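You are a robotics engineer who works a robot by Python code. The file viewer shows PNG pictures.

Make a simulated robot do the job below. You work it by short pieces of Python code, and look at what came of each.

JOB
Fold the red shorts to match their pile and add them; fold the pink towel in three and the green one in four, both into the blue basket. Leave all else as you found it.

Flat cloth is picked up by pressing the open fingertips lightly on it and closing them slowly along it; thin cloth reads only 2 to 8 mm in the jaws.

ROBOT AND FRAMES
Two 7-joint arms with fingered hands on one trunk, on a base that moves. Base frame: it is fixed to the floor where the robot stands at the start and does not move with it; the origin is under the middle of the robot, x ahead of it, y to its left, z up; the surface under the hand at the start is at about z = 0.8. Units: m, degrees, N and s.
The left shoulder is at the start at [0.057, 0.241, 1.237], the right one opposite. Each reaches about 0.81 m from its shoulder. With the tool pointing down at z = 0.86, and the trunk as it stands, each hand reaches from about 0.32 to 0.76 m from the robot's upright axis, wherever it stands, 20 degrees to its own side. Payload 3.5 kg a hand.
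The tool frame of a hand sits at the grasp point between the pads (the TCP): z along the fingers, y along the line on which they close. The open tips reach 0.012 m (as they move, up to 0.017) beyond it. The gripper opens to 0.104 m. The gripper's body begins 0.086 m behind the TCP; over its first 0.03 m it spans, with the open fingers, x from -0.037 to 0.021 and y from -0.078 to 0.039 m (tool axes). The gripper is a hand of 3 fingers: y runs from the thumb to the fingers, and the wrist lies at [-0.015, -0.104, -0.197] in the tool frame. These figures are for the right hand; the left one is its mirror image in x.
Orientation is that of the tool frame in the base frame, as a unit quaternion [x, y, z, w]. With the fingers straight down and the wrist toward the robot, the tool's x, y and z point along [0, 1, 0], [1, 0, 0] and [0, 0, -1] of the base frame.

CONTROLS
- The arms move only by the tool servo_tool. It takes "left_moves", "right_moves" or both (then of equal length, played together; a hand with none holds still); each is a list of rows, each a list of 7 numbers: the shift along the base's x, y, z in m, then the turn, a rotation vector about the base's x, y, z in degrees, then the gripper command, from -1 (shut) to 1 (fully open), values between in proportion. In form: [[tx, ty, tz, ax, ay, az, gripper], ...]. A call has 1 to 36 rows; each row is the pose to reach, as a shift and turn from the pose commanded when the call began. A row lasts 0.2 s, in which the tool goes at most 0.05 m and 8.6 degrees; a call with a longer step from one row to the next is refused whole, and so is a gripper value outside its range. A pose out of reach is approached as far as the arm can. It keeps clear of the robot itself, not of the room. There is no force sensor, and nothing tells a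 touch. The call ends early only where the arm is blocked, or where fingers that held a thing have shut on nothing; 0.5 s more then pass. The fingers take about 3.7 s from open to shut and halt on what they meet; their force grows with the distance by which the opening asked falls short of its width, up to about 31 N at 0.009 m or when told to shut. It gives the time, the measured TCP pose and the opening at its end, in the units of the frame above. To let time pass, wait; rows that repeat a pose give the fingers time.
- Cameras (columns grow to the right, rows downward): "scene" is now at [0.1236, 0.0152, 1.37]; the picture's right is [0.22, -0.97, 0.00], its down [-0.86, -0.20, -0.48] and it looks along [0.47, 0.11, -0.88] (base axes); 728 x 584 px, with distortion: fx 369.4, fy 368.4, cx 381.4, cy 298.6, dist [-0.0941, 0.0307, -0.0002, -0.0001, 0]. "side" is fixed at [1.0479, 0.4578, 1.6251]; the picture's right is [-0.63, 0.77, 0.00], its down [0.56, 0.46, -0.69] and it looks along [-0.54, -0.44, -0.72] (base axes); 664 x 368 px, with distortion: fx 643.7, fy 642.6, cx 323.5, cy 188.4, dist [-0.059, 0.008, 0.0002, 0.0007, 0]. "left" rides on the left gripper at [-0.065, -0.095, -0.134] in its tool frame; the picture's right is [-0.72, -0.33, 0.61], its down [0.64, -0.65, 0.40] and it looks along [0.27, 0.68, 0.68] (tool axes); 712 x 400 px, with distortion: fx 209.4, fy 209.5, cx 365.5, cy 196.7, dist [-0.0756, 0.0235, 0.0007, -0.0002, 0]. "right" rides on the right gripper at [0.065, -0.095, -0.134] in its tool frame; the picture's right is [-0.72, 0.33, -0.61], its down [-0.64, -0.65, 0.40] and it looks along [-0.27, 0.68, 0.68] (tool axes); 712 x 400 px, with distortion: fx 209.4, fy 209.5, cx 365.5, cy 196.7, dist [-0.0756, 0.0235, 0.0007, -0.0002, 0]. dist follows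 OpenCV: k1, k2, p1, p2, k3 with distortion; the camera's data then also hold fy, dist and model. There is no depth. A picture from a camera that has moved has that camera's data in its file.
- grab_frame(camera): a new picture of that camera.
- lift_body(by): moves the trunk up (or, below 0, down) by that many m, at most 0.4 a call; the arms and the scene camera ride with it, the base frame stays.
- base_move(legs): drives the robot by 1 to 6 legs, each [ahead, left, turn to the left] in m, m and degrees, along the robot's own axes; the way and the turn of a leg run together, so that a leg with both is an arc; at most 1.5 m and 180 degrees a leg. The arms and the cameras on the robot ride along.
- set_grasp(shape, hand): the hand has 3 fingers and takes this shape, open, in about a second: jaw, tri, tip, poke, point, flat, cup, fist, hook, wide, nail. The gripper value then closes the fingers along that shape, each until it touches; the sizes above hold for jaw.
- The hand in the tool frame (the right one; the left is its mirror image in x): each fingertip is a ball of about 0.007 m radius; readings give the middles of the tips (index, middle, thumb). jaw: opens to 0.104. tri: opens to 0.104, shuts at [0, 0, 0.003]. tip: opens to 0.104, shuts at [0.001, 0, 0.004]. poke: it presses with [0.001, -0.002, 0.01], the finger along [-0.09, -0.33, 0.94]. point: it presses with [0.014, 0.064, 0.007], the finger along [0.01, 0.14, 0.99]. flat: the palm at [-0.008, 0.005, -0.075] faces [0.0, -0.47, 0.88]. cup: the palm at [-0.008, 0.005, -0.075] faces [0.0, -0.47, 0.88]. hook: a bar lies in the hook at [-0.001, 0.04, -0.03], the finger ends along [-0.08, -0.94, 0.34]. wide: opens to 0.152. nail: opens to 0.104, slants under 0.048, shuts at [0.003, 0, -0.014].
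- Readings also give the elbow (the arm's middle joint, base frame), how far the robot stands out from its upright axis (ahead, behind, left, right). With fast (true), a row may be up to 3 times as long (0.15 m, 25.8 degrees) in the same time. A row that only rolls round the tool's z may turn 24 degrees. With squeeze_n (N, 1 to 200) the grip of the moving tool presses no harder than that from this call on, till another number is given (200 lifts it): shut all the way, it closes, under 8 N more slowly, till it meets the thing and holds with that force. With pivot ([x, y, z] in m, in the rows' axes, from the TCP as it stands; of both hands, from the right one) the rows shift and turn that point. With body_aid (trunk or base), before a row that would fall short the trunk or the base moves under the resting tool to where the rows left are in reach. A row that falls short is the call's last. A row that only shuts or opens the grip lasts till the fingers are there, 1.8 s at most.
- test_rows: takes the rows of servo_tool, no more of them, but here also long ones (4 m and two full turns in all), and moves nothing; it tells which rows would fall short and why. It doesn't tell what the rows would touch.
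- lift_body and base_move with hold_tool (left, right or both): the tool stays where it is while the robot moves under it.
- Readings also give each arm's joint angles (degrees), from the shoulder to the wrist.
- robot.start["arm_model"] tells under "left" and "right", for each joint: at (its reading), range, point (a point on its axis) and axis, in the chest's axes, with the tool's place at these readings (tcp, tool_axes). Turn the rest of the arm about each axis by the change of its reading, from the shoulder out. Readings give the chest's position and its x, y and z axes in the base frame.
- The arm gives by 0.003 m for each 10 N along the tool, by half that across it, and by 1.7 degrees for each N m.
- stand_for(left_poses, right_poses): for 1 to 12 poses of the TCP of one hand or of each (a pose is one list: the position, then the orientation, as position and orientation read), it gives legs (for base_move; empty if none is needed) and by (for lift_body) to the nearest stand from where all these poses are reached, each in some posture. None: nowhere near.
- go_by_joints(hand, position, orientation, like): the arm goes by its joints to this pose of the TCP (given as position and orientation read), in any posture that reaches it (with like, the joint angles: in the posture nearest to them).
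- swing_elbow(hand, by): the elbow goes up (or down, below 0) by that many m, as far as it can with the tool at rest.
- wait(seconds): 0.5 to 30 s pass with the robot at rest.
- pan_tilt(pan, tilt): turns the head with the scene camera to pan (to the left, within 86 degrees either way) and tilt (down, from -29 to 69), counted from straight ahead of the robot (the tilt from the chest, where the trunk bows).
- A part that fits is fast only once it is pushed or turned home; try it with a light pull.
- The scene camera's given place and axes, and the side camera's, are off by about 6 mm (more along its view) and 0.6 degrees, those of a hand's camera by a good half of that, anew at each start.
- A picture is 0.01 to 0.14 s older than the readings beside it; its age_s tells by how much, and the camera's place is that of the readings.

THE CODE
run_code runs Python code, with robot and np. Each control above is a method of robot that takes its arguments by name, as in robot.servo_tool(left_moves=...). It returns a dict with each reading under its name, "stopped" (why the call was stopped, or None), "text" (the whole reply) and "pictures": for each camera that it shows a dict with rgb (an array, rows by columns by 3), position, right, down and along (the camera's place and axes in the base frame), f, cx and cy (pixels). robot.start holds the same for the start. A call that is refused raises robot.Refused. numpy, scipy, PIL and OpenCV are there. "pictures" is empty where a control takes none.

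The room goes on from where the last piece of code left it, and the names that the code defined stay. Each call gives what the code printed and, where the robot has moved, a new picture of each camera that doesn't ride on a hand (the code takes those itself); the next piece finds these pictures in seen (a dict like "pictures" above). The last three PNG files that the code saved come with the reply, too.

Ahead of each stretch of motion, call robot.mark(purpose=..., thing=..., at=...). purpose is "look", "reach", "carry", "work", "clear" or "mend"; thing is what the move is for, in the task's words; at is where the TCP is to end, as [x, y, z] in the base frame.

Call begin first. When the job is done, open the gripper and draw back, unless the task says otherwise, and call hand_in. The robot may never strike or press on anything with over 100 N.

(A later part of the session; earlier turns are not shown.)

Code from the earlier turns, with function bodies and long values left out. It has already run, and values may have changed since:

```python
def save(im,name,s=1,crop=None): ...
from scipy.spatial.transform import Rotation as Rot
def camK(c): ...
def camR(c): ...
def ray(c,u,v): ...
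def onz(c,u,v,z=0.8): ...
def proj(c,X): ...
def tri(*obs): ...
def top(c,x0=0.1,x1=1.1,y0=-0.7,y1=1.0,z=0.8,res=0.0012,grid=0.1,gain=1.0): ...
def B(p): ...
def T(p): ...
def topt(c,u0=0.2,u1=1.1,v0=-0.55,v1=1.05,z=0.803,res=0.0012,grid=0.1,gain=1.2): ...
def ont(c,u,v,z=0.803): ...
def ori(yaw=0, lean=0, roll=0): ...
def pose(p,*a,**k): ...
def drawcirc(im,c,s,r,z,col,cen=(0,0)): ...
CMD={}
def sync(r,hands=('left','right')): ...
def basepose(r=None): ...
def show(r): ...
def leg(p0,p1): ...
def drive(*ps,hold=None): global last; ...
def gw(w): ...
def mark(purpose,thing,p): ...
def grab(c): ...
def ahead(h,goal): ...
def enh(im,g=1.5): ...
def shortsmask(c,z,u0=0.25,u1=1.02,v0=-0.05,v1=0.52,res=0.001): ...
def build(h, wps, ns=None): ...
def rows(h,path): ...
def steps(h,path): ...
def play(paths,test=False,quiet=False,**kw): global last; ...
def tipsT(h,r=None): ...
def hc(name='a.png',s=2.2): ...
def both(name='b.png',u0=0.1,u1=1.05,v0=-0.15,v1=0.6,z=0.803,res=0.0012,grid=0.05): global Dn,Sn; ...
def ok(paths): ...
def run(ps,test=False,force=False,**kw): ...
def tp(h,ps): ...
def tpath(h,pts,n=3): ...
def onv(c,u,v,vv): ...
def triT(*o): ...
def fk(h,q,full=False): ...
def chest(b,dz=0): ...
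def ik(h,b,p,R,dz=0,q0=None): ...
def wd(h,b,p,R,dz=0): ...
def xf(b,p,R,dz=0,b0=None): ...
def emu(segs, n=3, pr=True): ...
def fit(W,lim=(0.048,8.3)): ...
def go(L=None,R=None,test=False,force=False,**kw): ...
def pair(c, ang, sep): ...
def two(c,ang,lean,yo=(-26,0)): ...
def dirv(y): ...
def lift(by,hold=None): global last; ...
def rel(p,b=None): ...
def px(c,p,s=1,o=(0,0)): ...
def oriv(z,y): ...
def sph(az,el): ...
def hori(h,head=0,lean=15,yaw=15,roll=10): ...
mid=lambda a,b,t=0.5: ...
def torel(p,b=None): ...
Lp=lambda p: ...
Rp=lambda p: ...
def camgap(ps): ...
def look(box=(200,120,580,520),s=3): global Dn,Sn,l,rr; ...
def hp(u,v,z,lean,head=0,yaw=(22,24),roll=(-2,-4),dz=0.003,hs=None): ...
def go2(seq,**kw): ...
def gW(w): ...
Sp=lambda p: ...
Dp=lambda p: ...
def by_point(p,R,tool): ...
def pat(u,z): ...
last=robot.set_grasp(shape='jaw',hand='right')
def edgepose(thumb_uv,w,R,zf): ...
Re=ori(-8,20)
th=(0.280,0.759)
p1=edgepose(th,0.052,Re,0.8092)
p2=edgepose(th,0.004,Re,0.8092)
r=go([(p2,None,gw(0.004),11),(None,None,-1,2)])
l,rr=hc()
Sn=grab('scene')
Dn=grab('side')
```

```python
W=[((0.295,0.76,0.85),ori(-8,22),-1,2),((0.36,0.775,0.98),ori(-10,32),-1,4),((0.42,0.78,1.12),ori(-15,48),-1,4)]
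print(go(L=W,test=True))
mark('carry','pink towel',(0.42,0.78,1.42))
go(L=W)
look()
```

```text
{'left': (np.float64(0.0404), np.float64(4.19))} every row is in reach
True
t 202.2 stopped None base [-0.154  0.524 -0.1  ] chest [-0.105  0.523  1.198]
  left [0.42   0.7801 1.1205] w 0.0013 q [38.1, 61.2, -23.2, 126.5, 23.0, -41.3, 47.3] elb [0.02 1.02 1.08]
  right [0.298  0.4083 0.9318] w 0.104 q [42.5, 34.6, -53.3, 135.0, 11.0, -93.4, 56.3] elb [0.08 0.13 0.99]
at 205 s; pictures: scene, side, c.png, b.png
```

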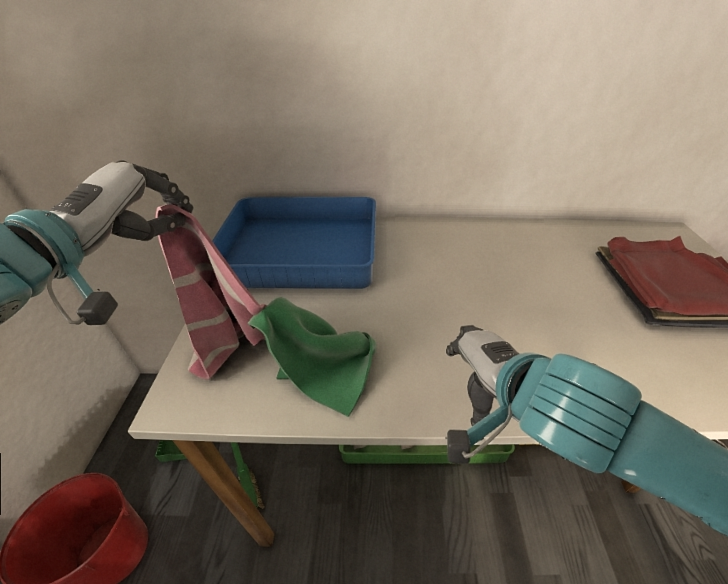

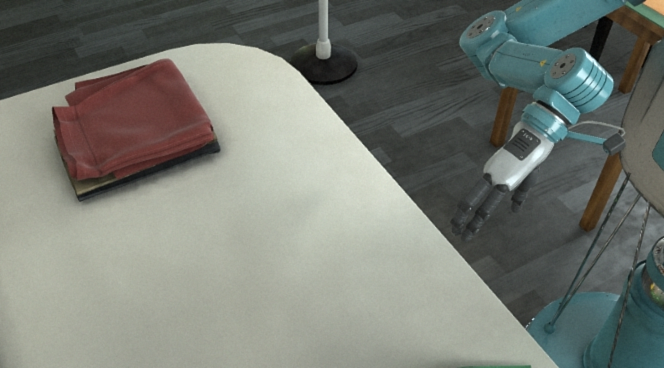

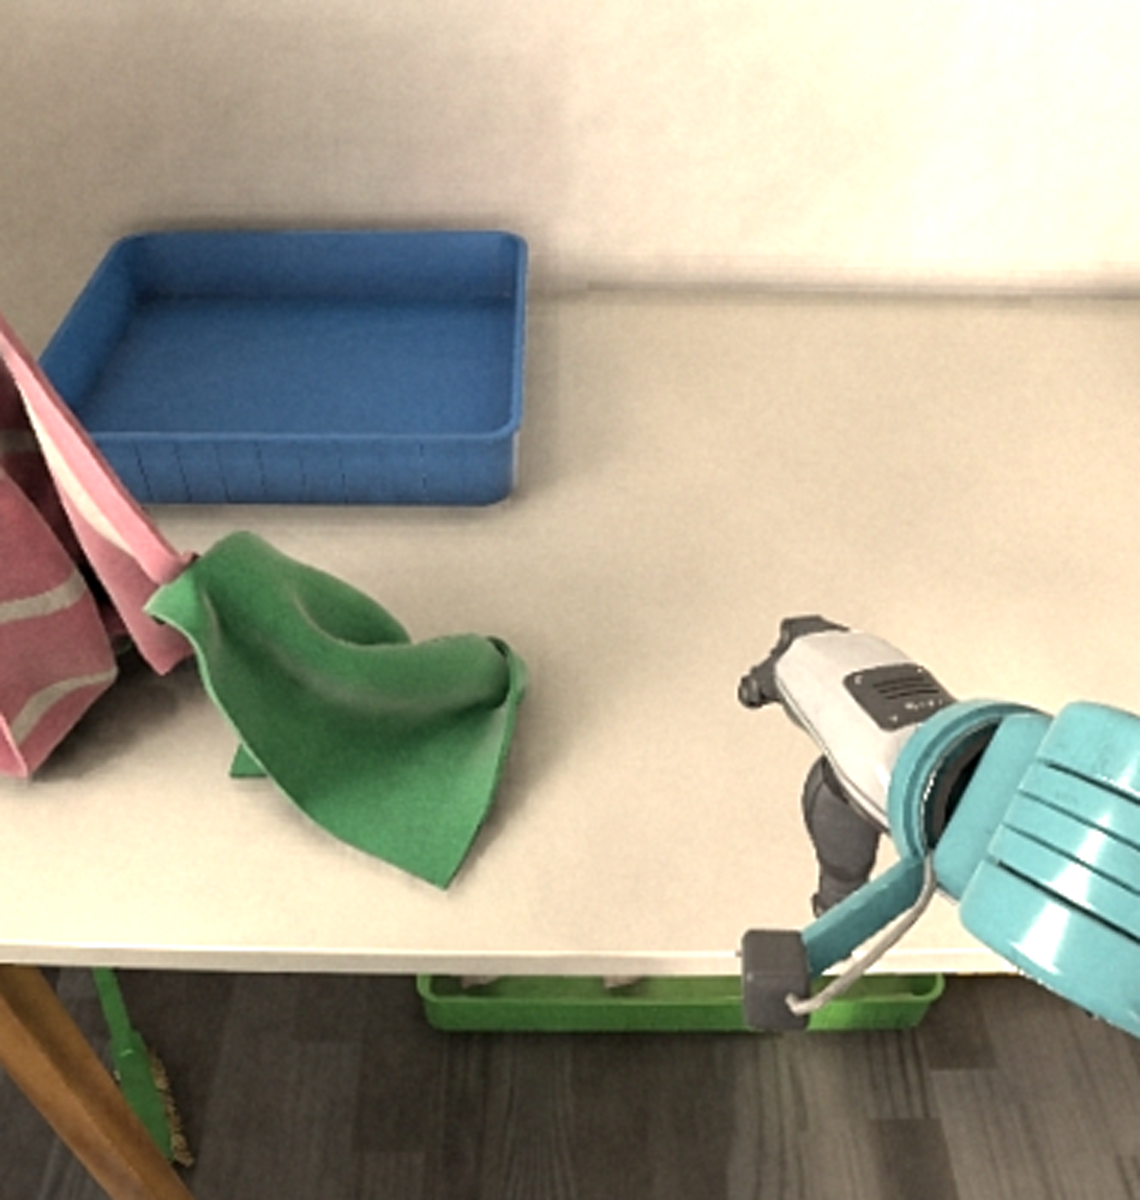

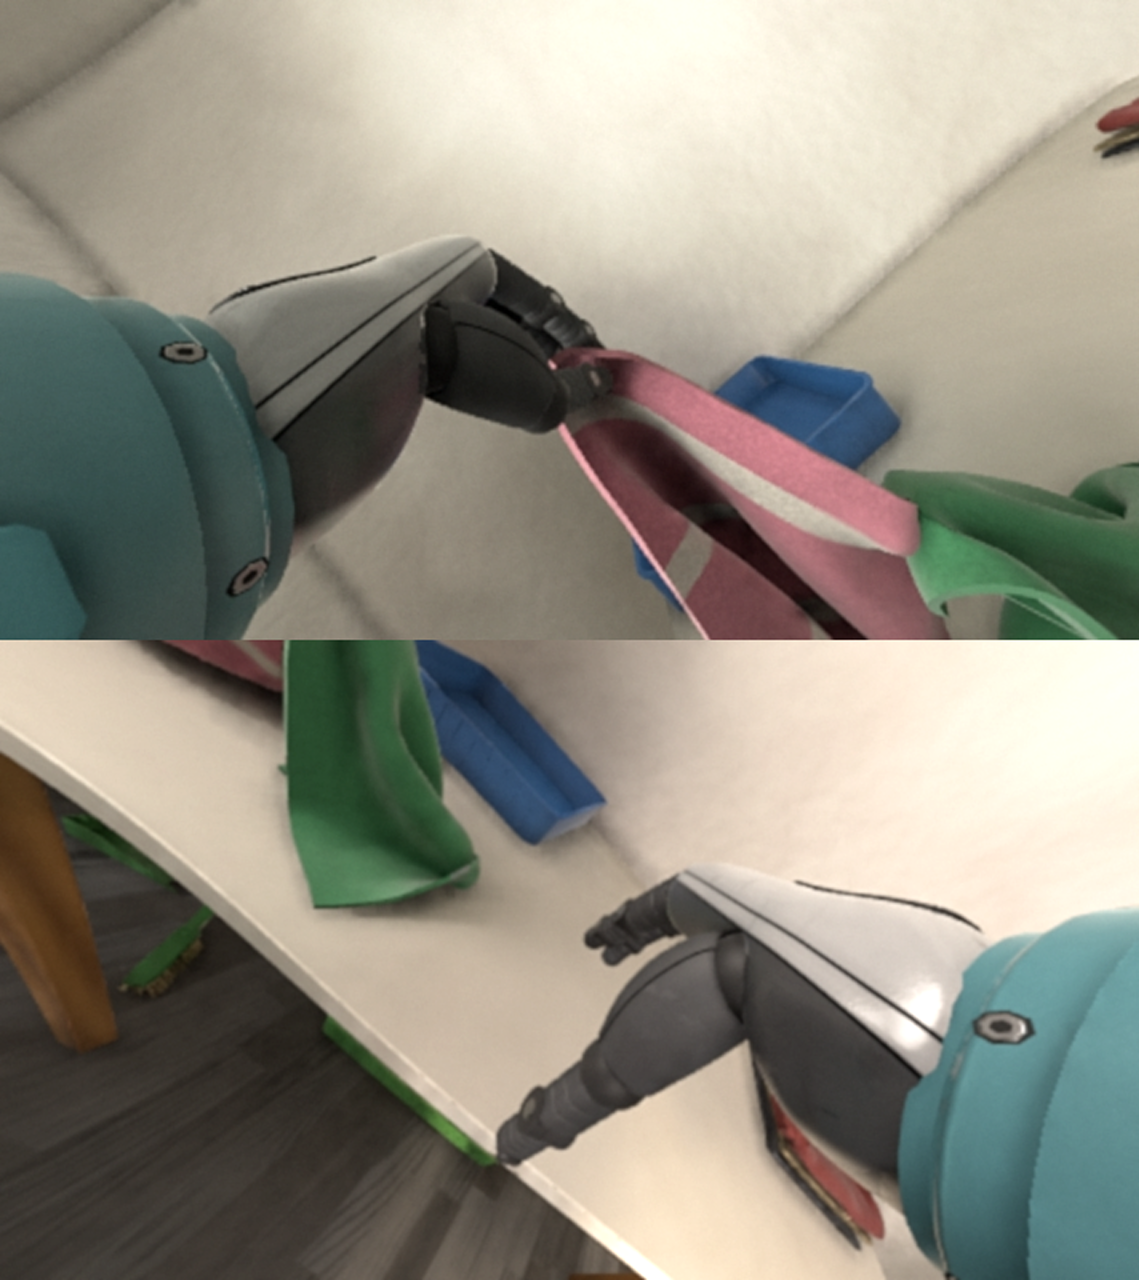

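```python
save(enh(Sn['rgb'],1.7),'a.png',5,(130,170,400,430))
save(enh(l['rgb'],1.5),'b.png',4,(320,180,712,400))
save(enh(rr['rgb'],1.5),'c.png',4,(60,0,400,220))
```

```text
at 205 s; pictures: a.png, b.png, c.png
```

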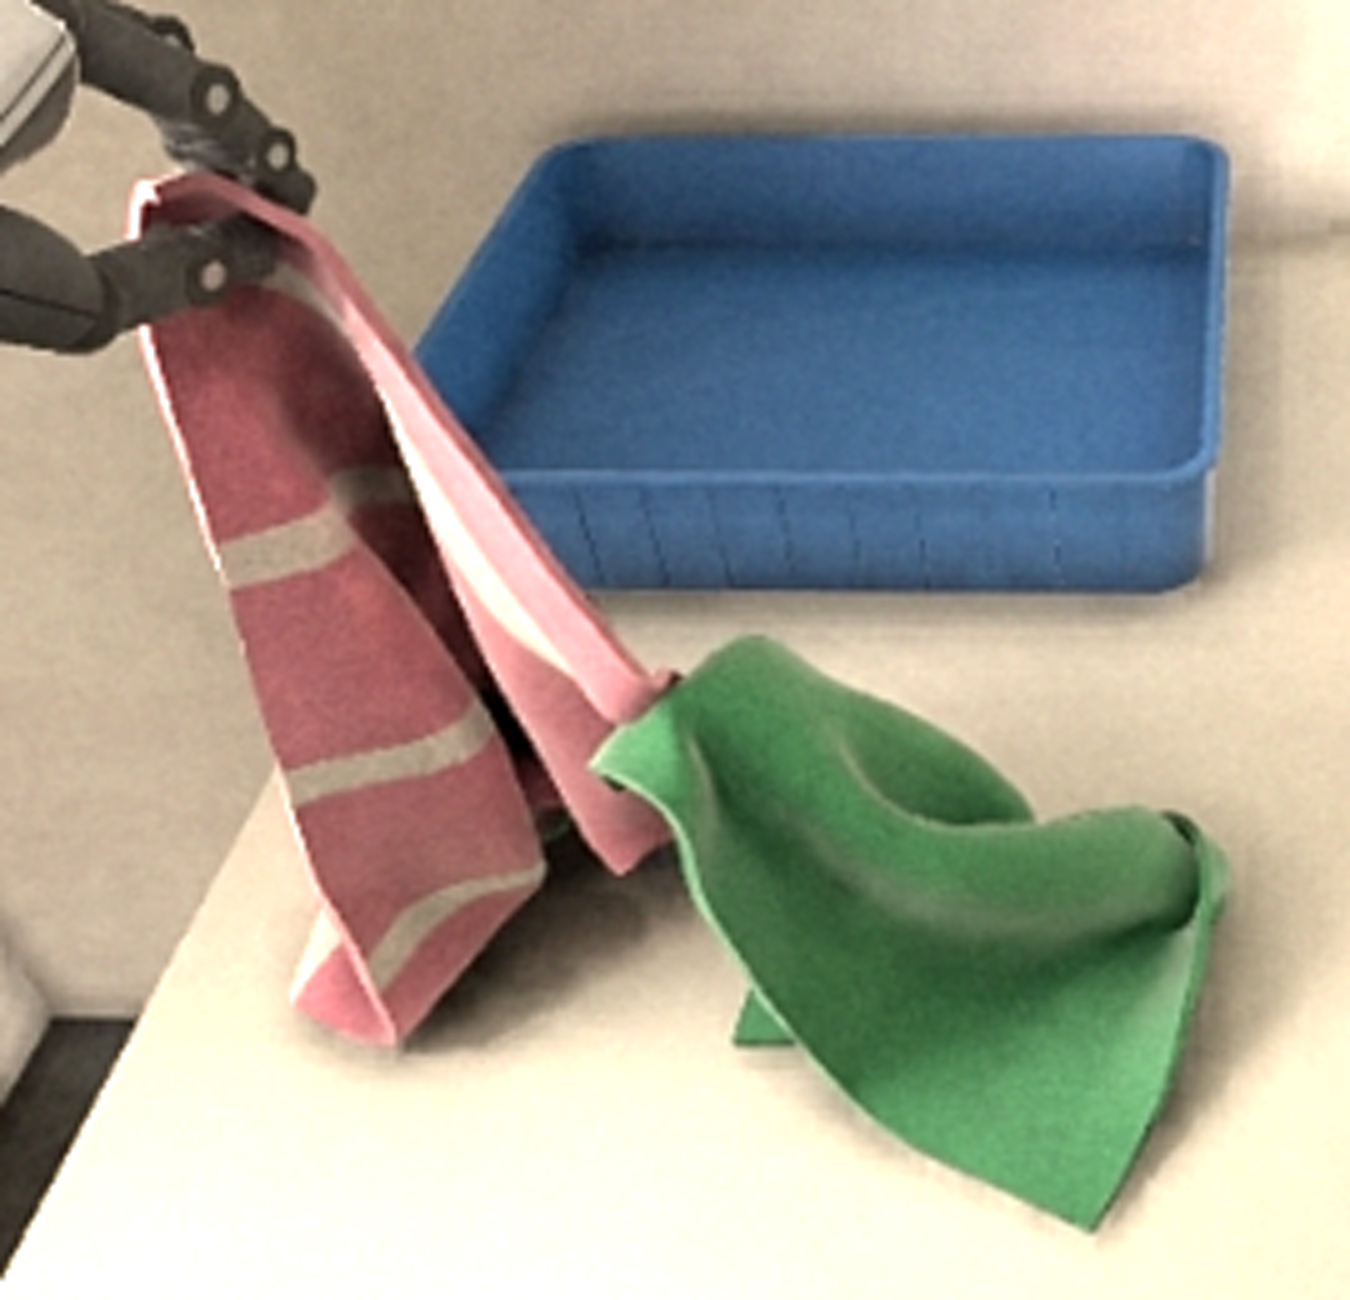

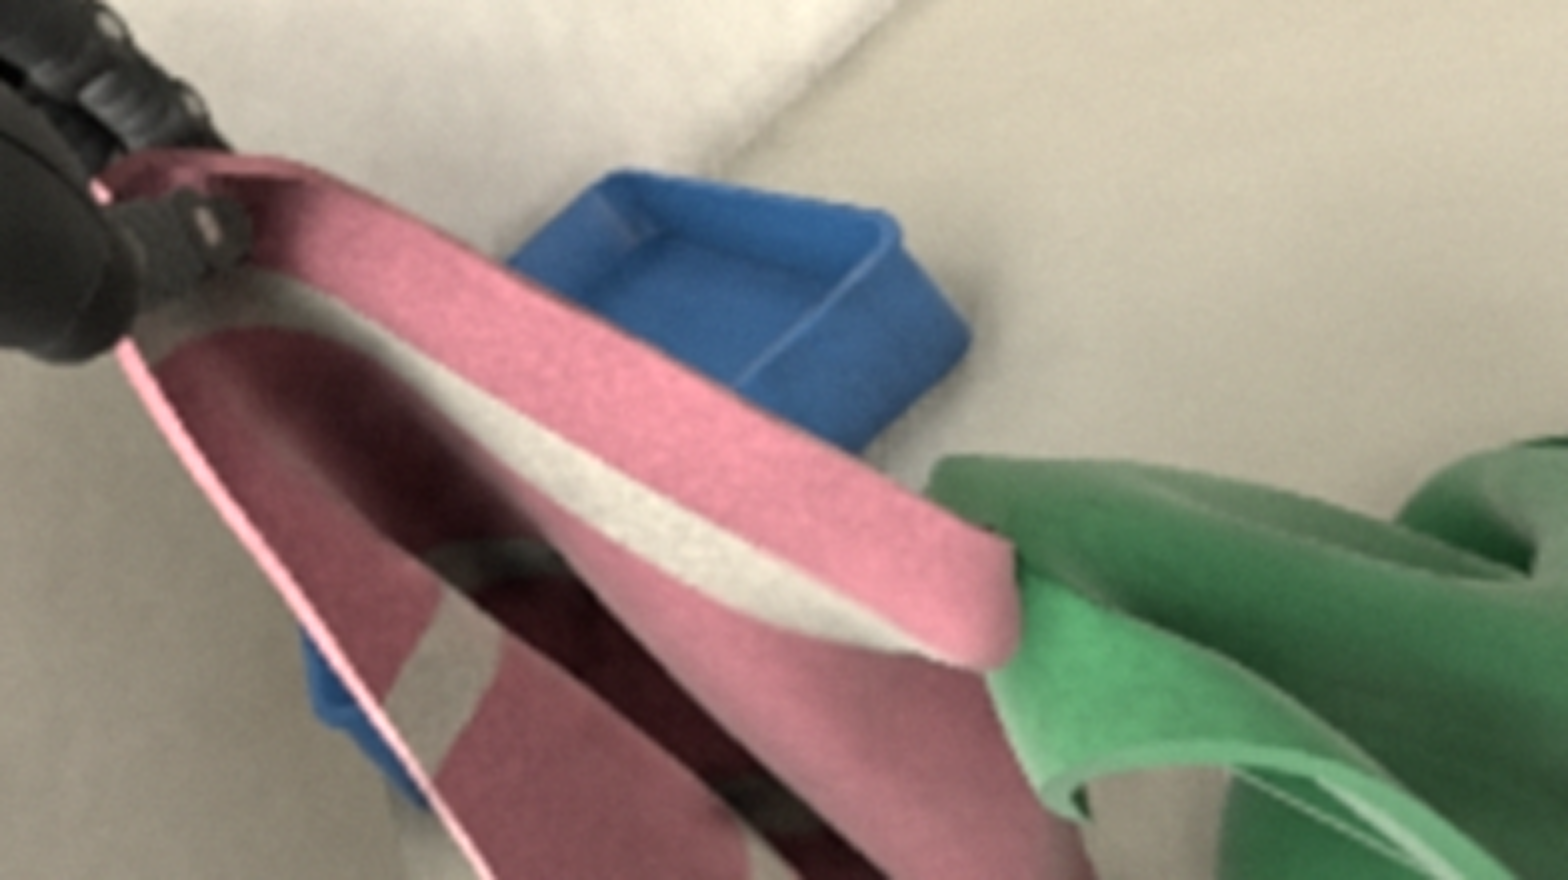

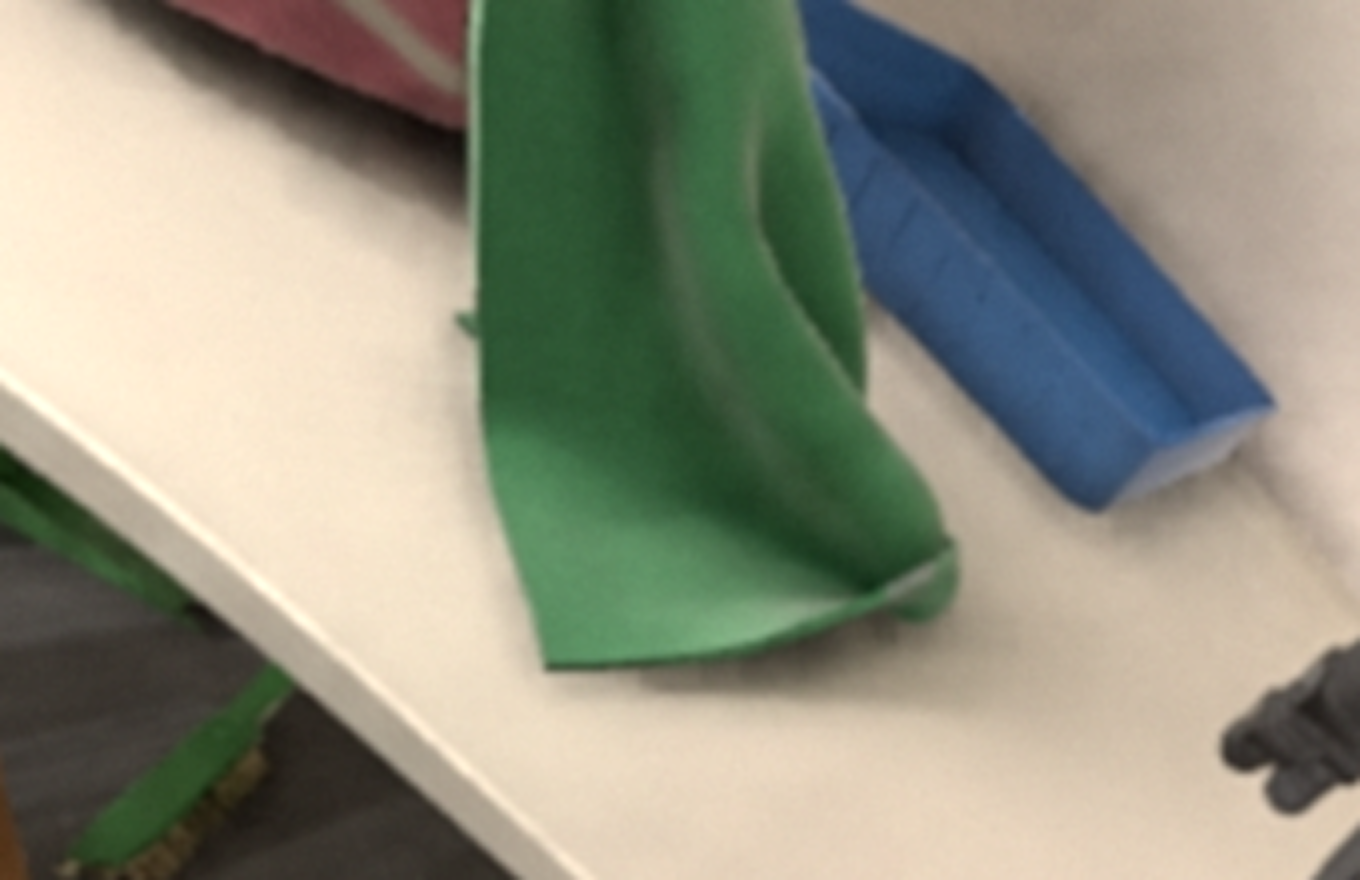

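```python
print(triT(px(Sn,(665,690),5,(130,170)),px(l,(1015,555),4,(320,180))))
print(triT(px(Sn,(595,765),5,(130,170)),px(l,(1060,812),4,(320,180))))
mark('carry','pink towel',(0.42,0.78,1.27))
lift(0.15)
look((100,120,480,520))
```

```text
(array([0.4038, 0.7006, 0.9777]), array([0.0012, 0.0012]))
(array([0.397 , 0.7275, 0.9503]), array([0.0026, 0.0026]))
t 208.1 stopped None base [-0.154  0.524 -0.1  ] chest [-0.137  0.523  1.348]
  left [0.4207 0.7799 1.2693] w 0.0013 q [33.7, 49.6, -18.4, 118.9, 28.8, -43.1, 31.6] elb [0.01 0.99 1.19]
  right [0.2983 0.4079 1.0808] w 0.104 q [26.9, 21.9, -36.8, 128.2, 6.3, -92.2, 37.0] elb [0.02 0.19 1.1 ]
at 211 s; pictures: scene, side, c.png, b.png
```

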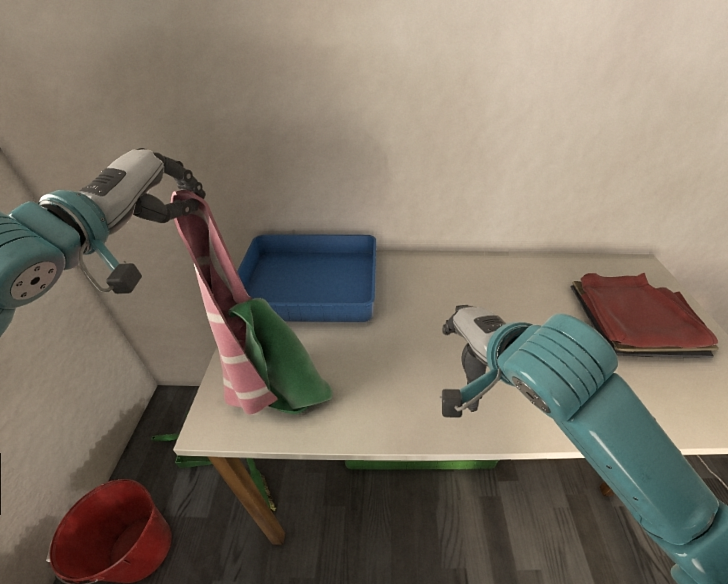

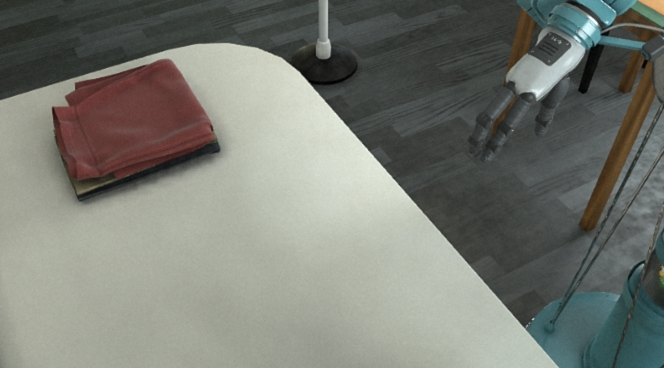

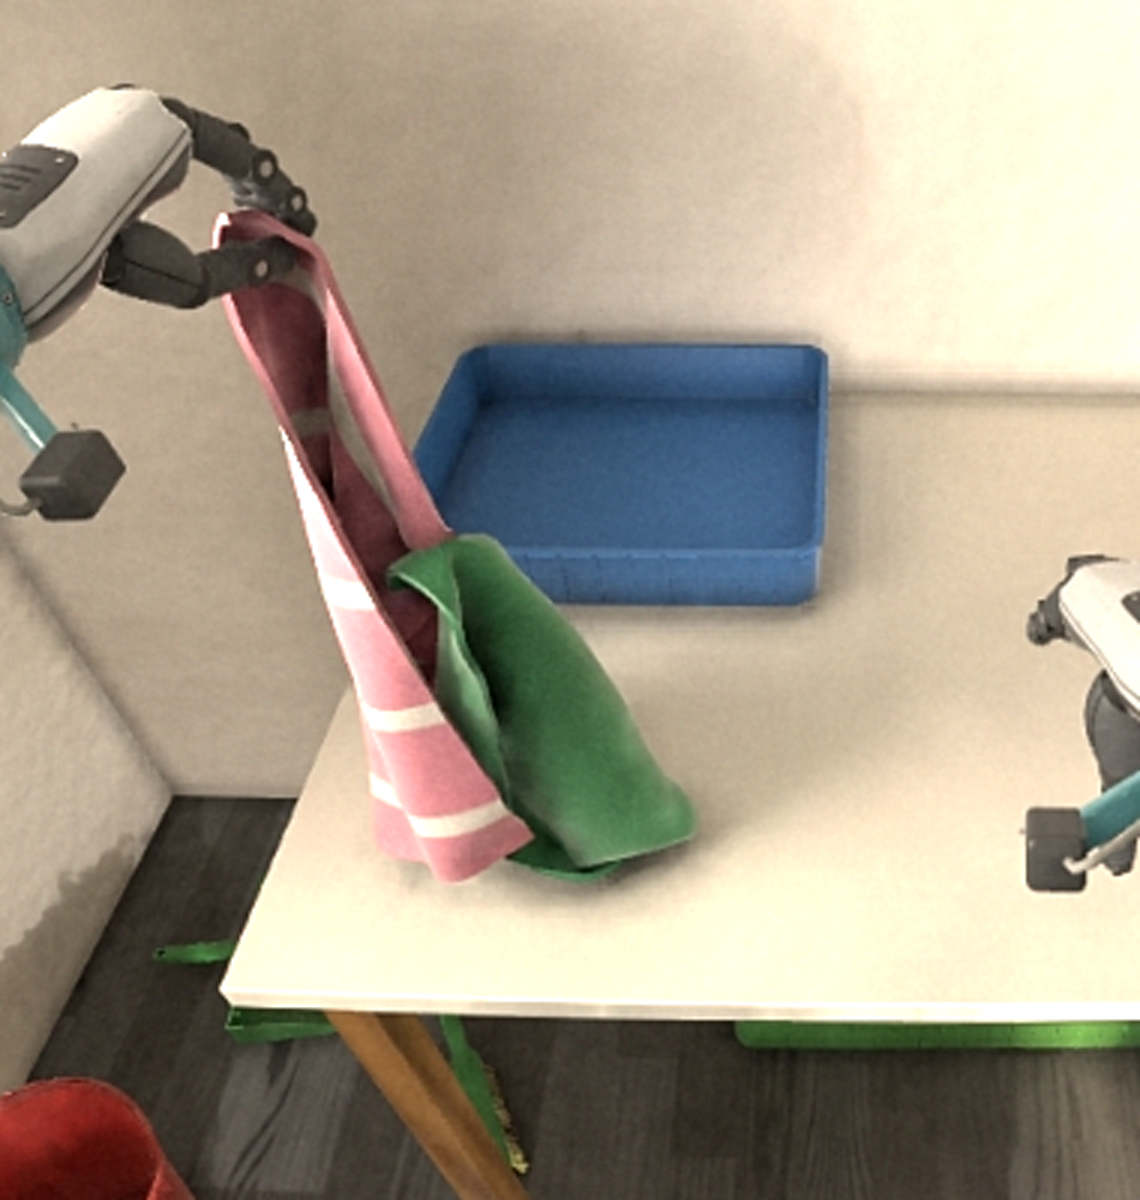

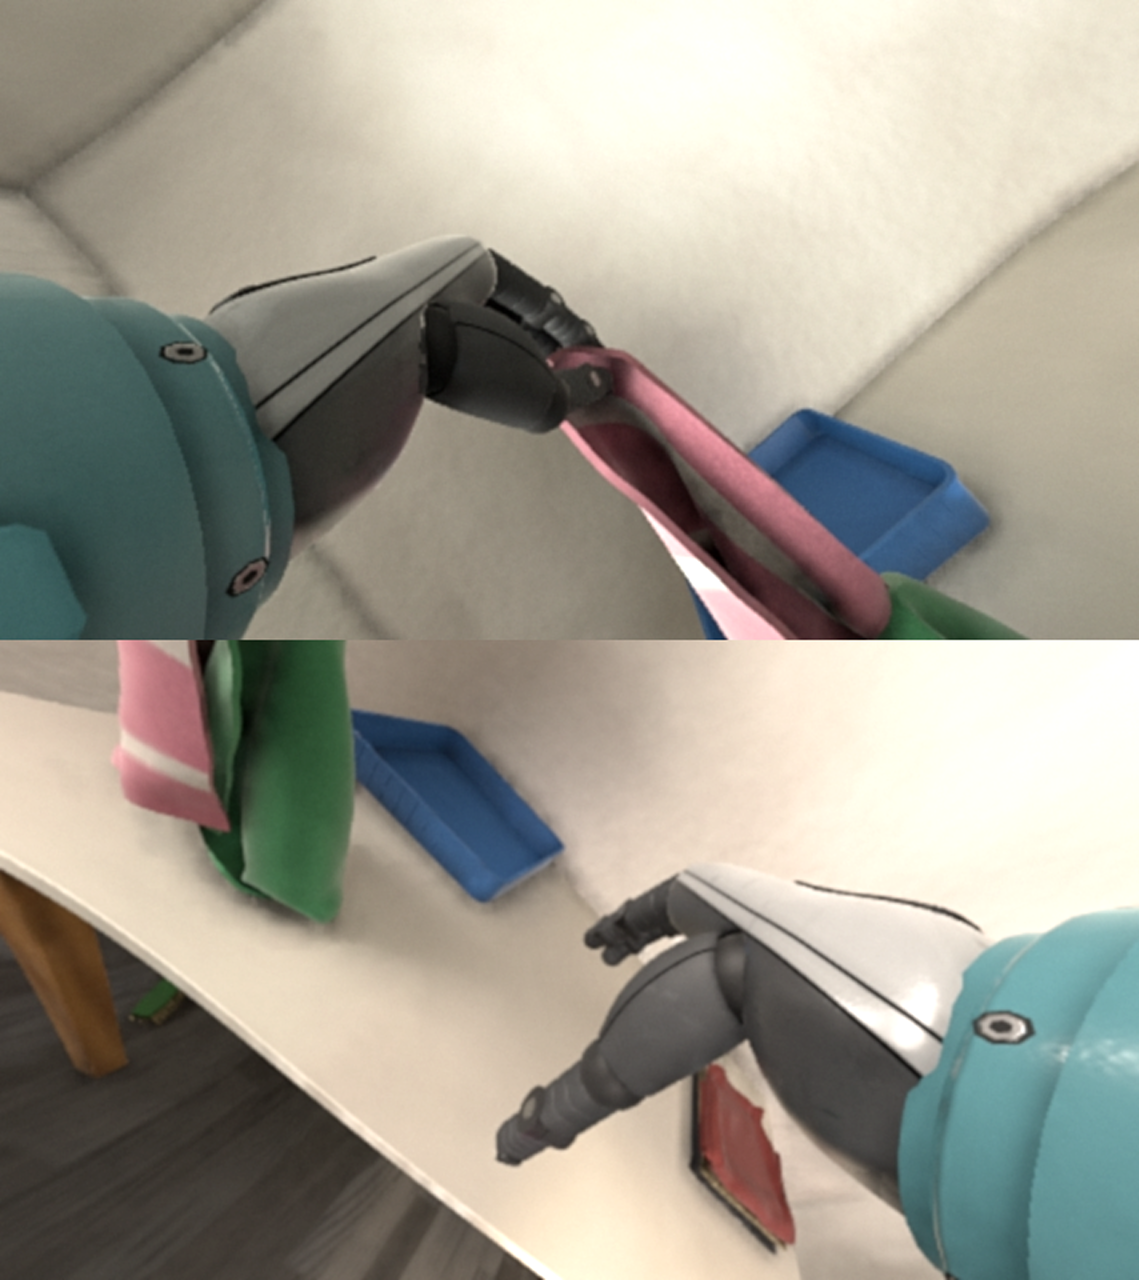

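```python
save(enh(Sn['rgb'],1.8),'a.png',6,(150,170,350,430))
save(enh(l['rgb'],1.8),'b.png',4,(320,180,712,400))
save(enh(rr['rgb'],1.6),'c.png',5,(40,0,280,200))
```

```text
at 211 s; pictures: a.png, b.png, c.png
```

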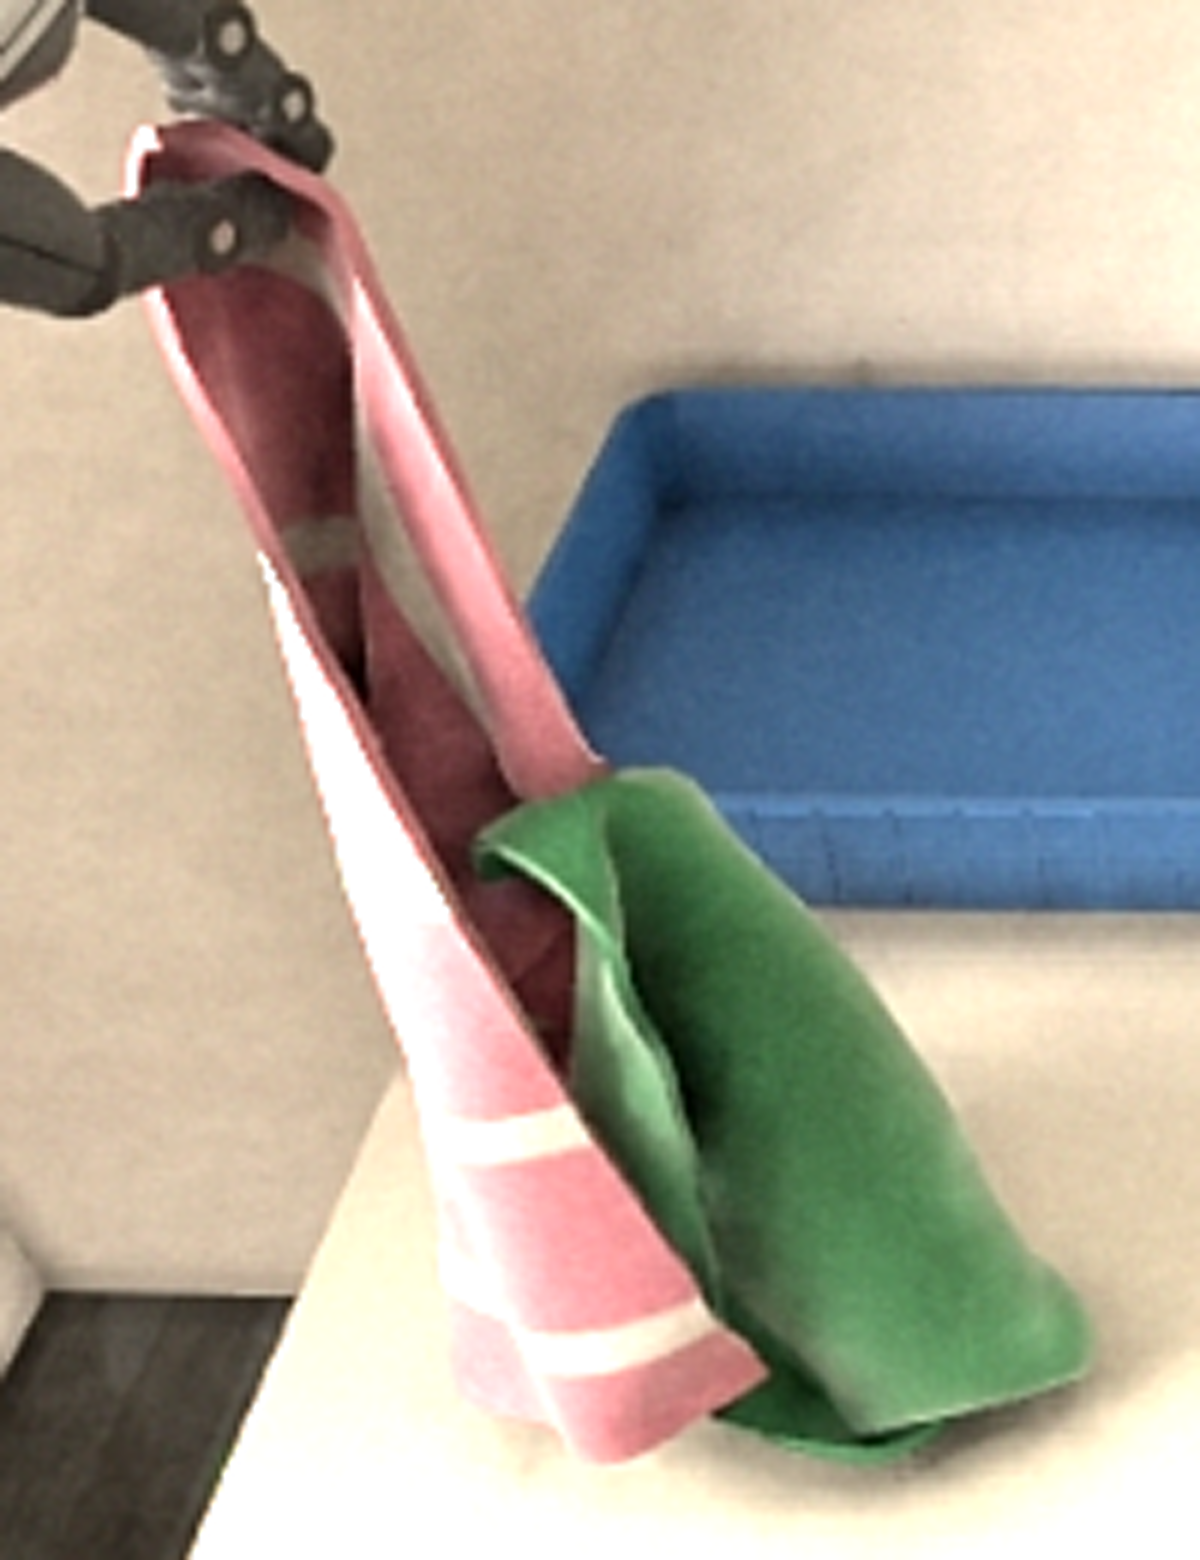

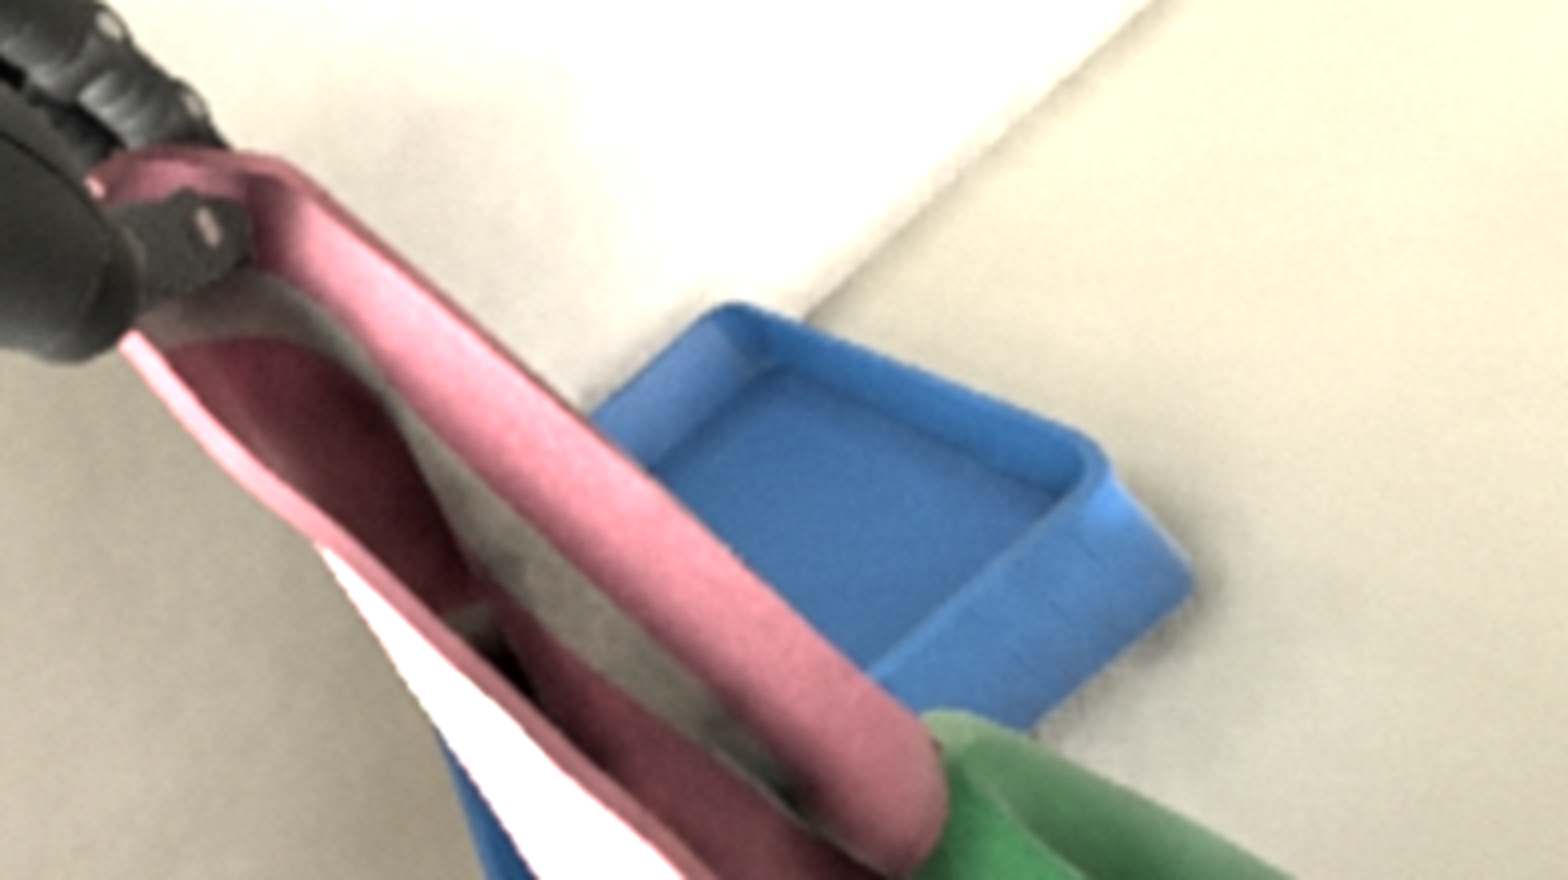

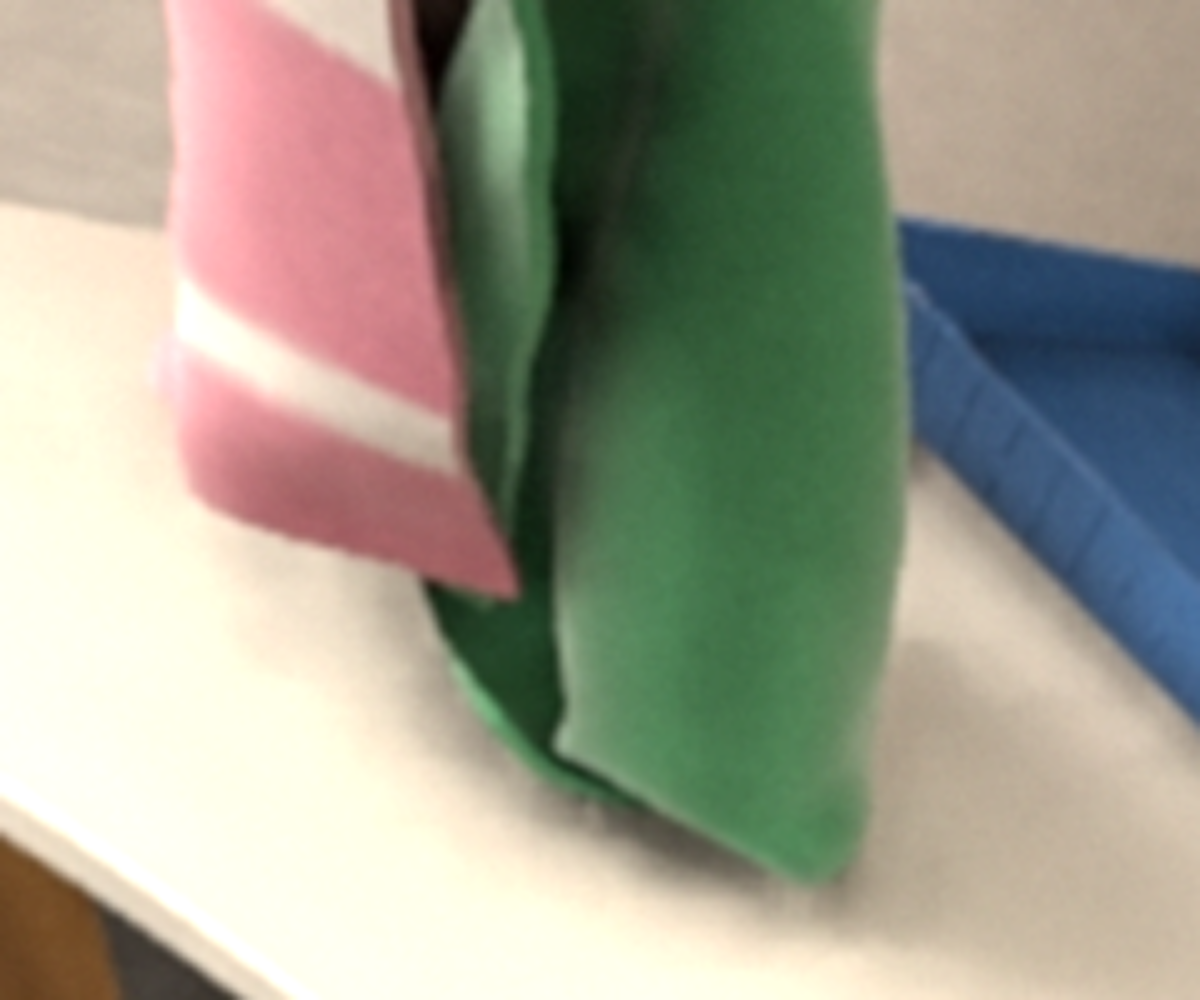

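```python
o=(150,170)
print('snag',triT(px(Sn,(605,765),6,o),px(l,(935,740),4,(320,180))))
print('green top fold',triT(px(Sn,(680,775),6,o),px(l,(960,712),4,(320,180))))
print('pink low corner',triT(px(Sn,(768,1372),6,o),px(rr,(518,597),5,(40,0))))
print('green corner low',triT(px(Sn,(875,1435),6,o),px(rr,(557,745),5,(40,0))))
print('green low right',triT(px(Sn,(1085,1365),6,o),px(rr,(815,882),5,(40,0))))
print('green low back',triT(px(Sn,(870,1462),6,o),px(rr,(570,790),5,(40,0))))
print(T(Sn['position']),T(rr['position']),T(l['position']))
print(tipsT('left'))
```

```text
snag (array([0.4038, 0.735 , 1.1119]), array([0.0016, 0.0016]))
green top fold (array([0.4241, 0.724 , 1.0899]), array([0.0015, 0.0015]))
pink low corner (array([0.3796, 0.7335, 0.8622]), array([0.0022, 0.0022]))
green corner low (array([0.3709, 0.7002, 0.8341]), array([0.0005, 0.0005]))
green low right (array([0.412 , 0.6336, 0.8141]), array([0., 0.]))
green low back (array([0.387 , 0.7121, 0.7891]), array([0.0007, 0.0007]))
[-0.03485382  0.52289252  1.5067    ] [0.1695844  0.45597723 1.1932    ] [0.24466641 0.75976596 1.2891    ]
[[0.43026972 0.77058877 1.27514931]
 [0.43139844 0.78705022 1.27151249]
 [0.4192818  0.77715014 1.26750182]]
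at 211 s; pictures: none, as the robot has not moved
```

```python
def side_ori(az,el,h='right',tw=0):
    z=sph(az,el); y=sph(az-90 if h=='right' else az+90,0)
    Rr=oriv(z,y)
    return Rr*Rot.from_euler('z',tw,degrees=True)
Rg=side_ori(70,-20)
tgt=np.array([0.415,0.705,1.06])
pre=tgt-0.12*sph(70,-20)
print(pre)
print(go(R=[(pre,Rg,1,10),(tgt,Rg,1,4),((0.40,0.55,1.06),Rg,1,4)],test=True))
r=robot.test_rows(right_moves=rows('right',build('right',[(pre,Rg,1,12)])));print(r['text'])
```

```text
[0.37643274 0.59903733 1.10104242]
{'right': (np.float64(0.0479), np.float64(7.3))} every row is in reach
True
every row is in reach
right fingertips at the last pose, as now bent (base frame): [[0.622, 0.376, 1.107], [0.62, 0.372, 1.091], [0.533, 0.454, 1.101]]
at 214 s; pictures: scene, side
```

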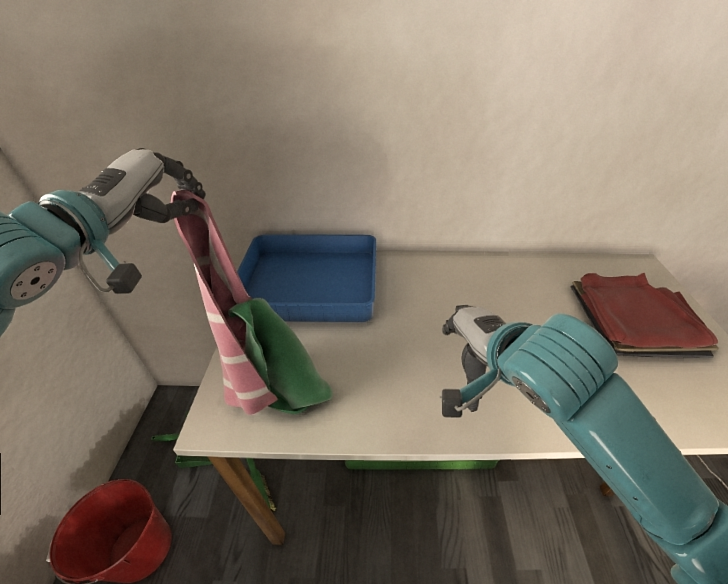

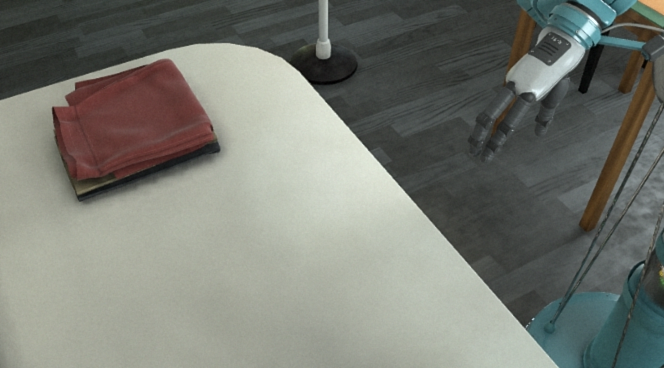

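```python
mark('mend','green towel',tgt)
go(R=[(pre,Rg,1,12)])
look((100,120,480,520))
save(enh(rr['rgb'],1.5),'a.png',2.2)
```

```text
t 218.2 stopped None base [-0.154  0.524 -0.1  ] chest [-0.137  0.523  1.348]
  left [0.4199 0.7798 1.2699] w 0.0013 q [33.6, 49.7, -18.3, 119.0, 28.7, -43.0, 31.6] elb [0.01 0.99 1.19]
  right [0.376  0.5993 1.1013] w 0.104 q [24.6, 5.5, -41.1, 99.3, -1.7, -40.4, 98.4] elb [0.02 0.27 1.08]
at 221 s; pictures: scene, side, c.png, b.png, a.png
```

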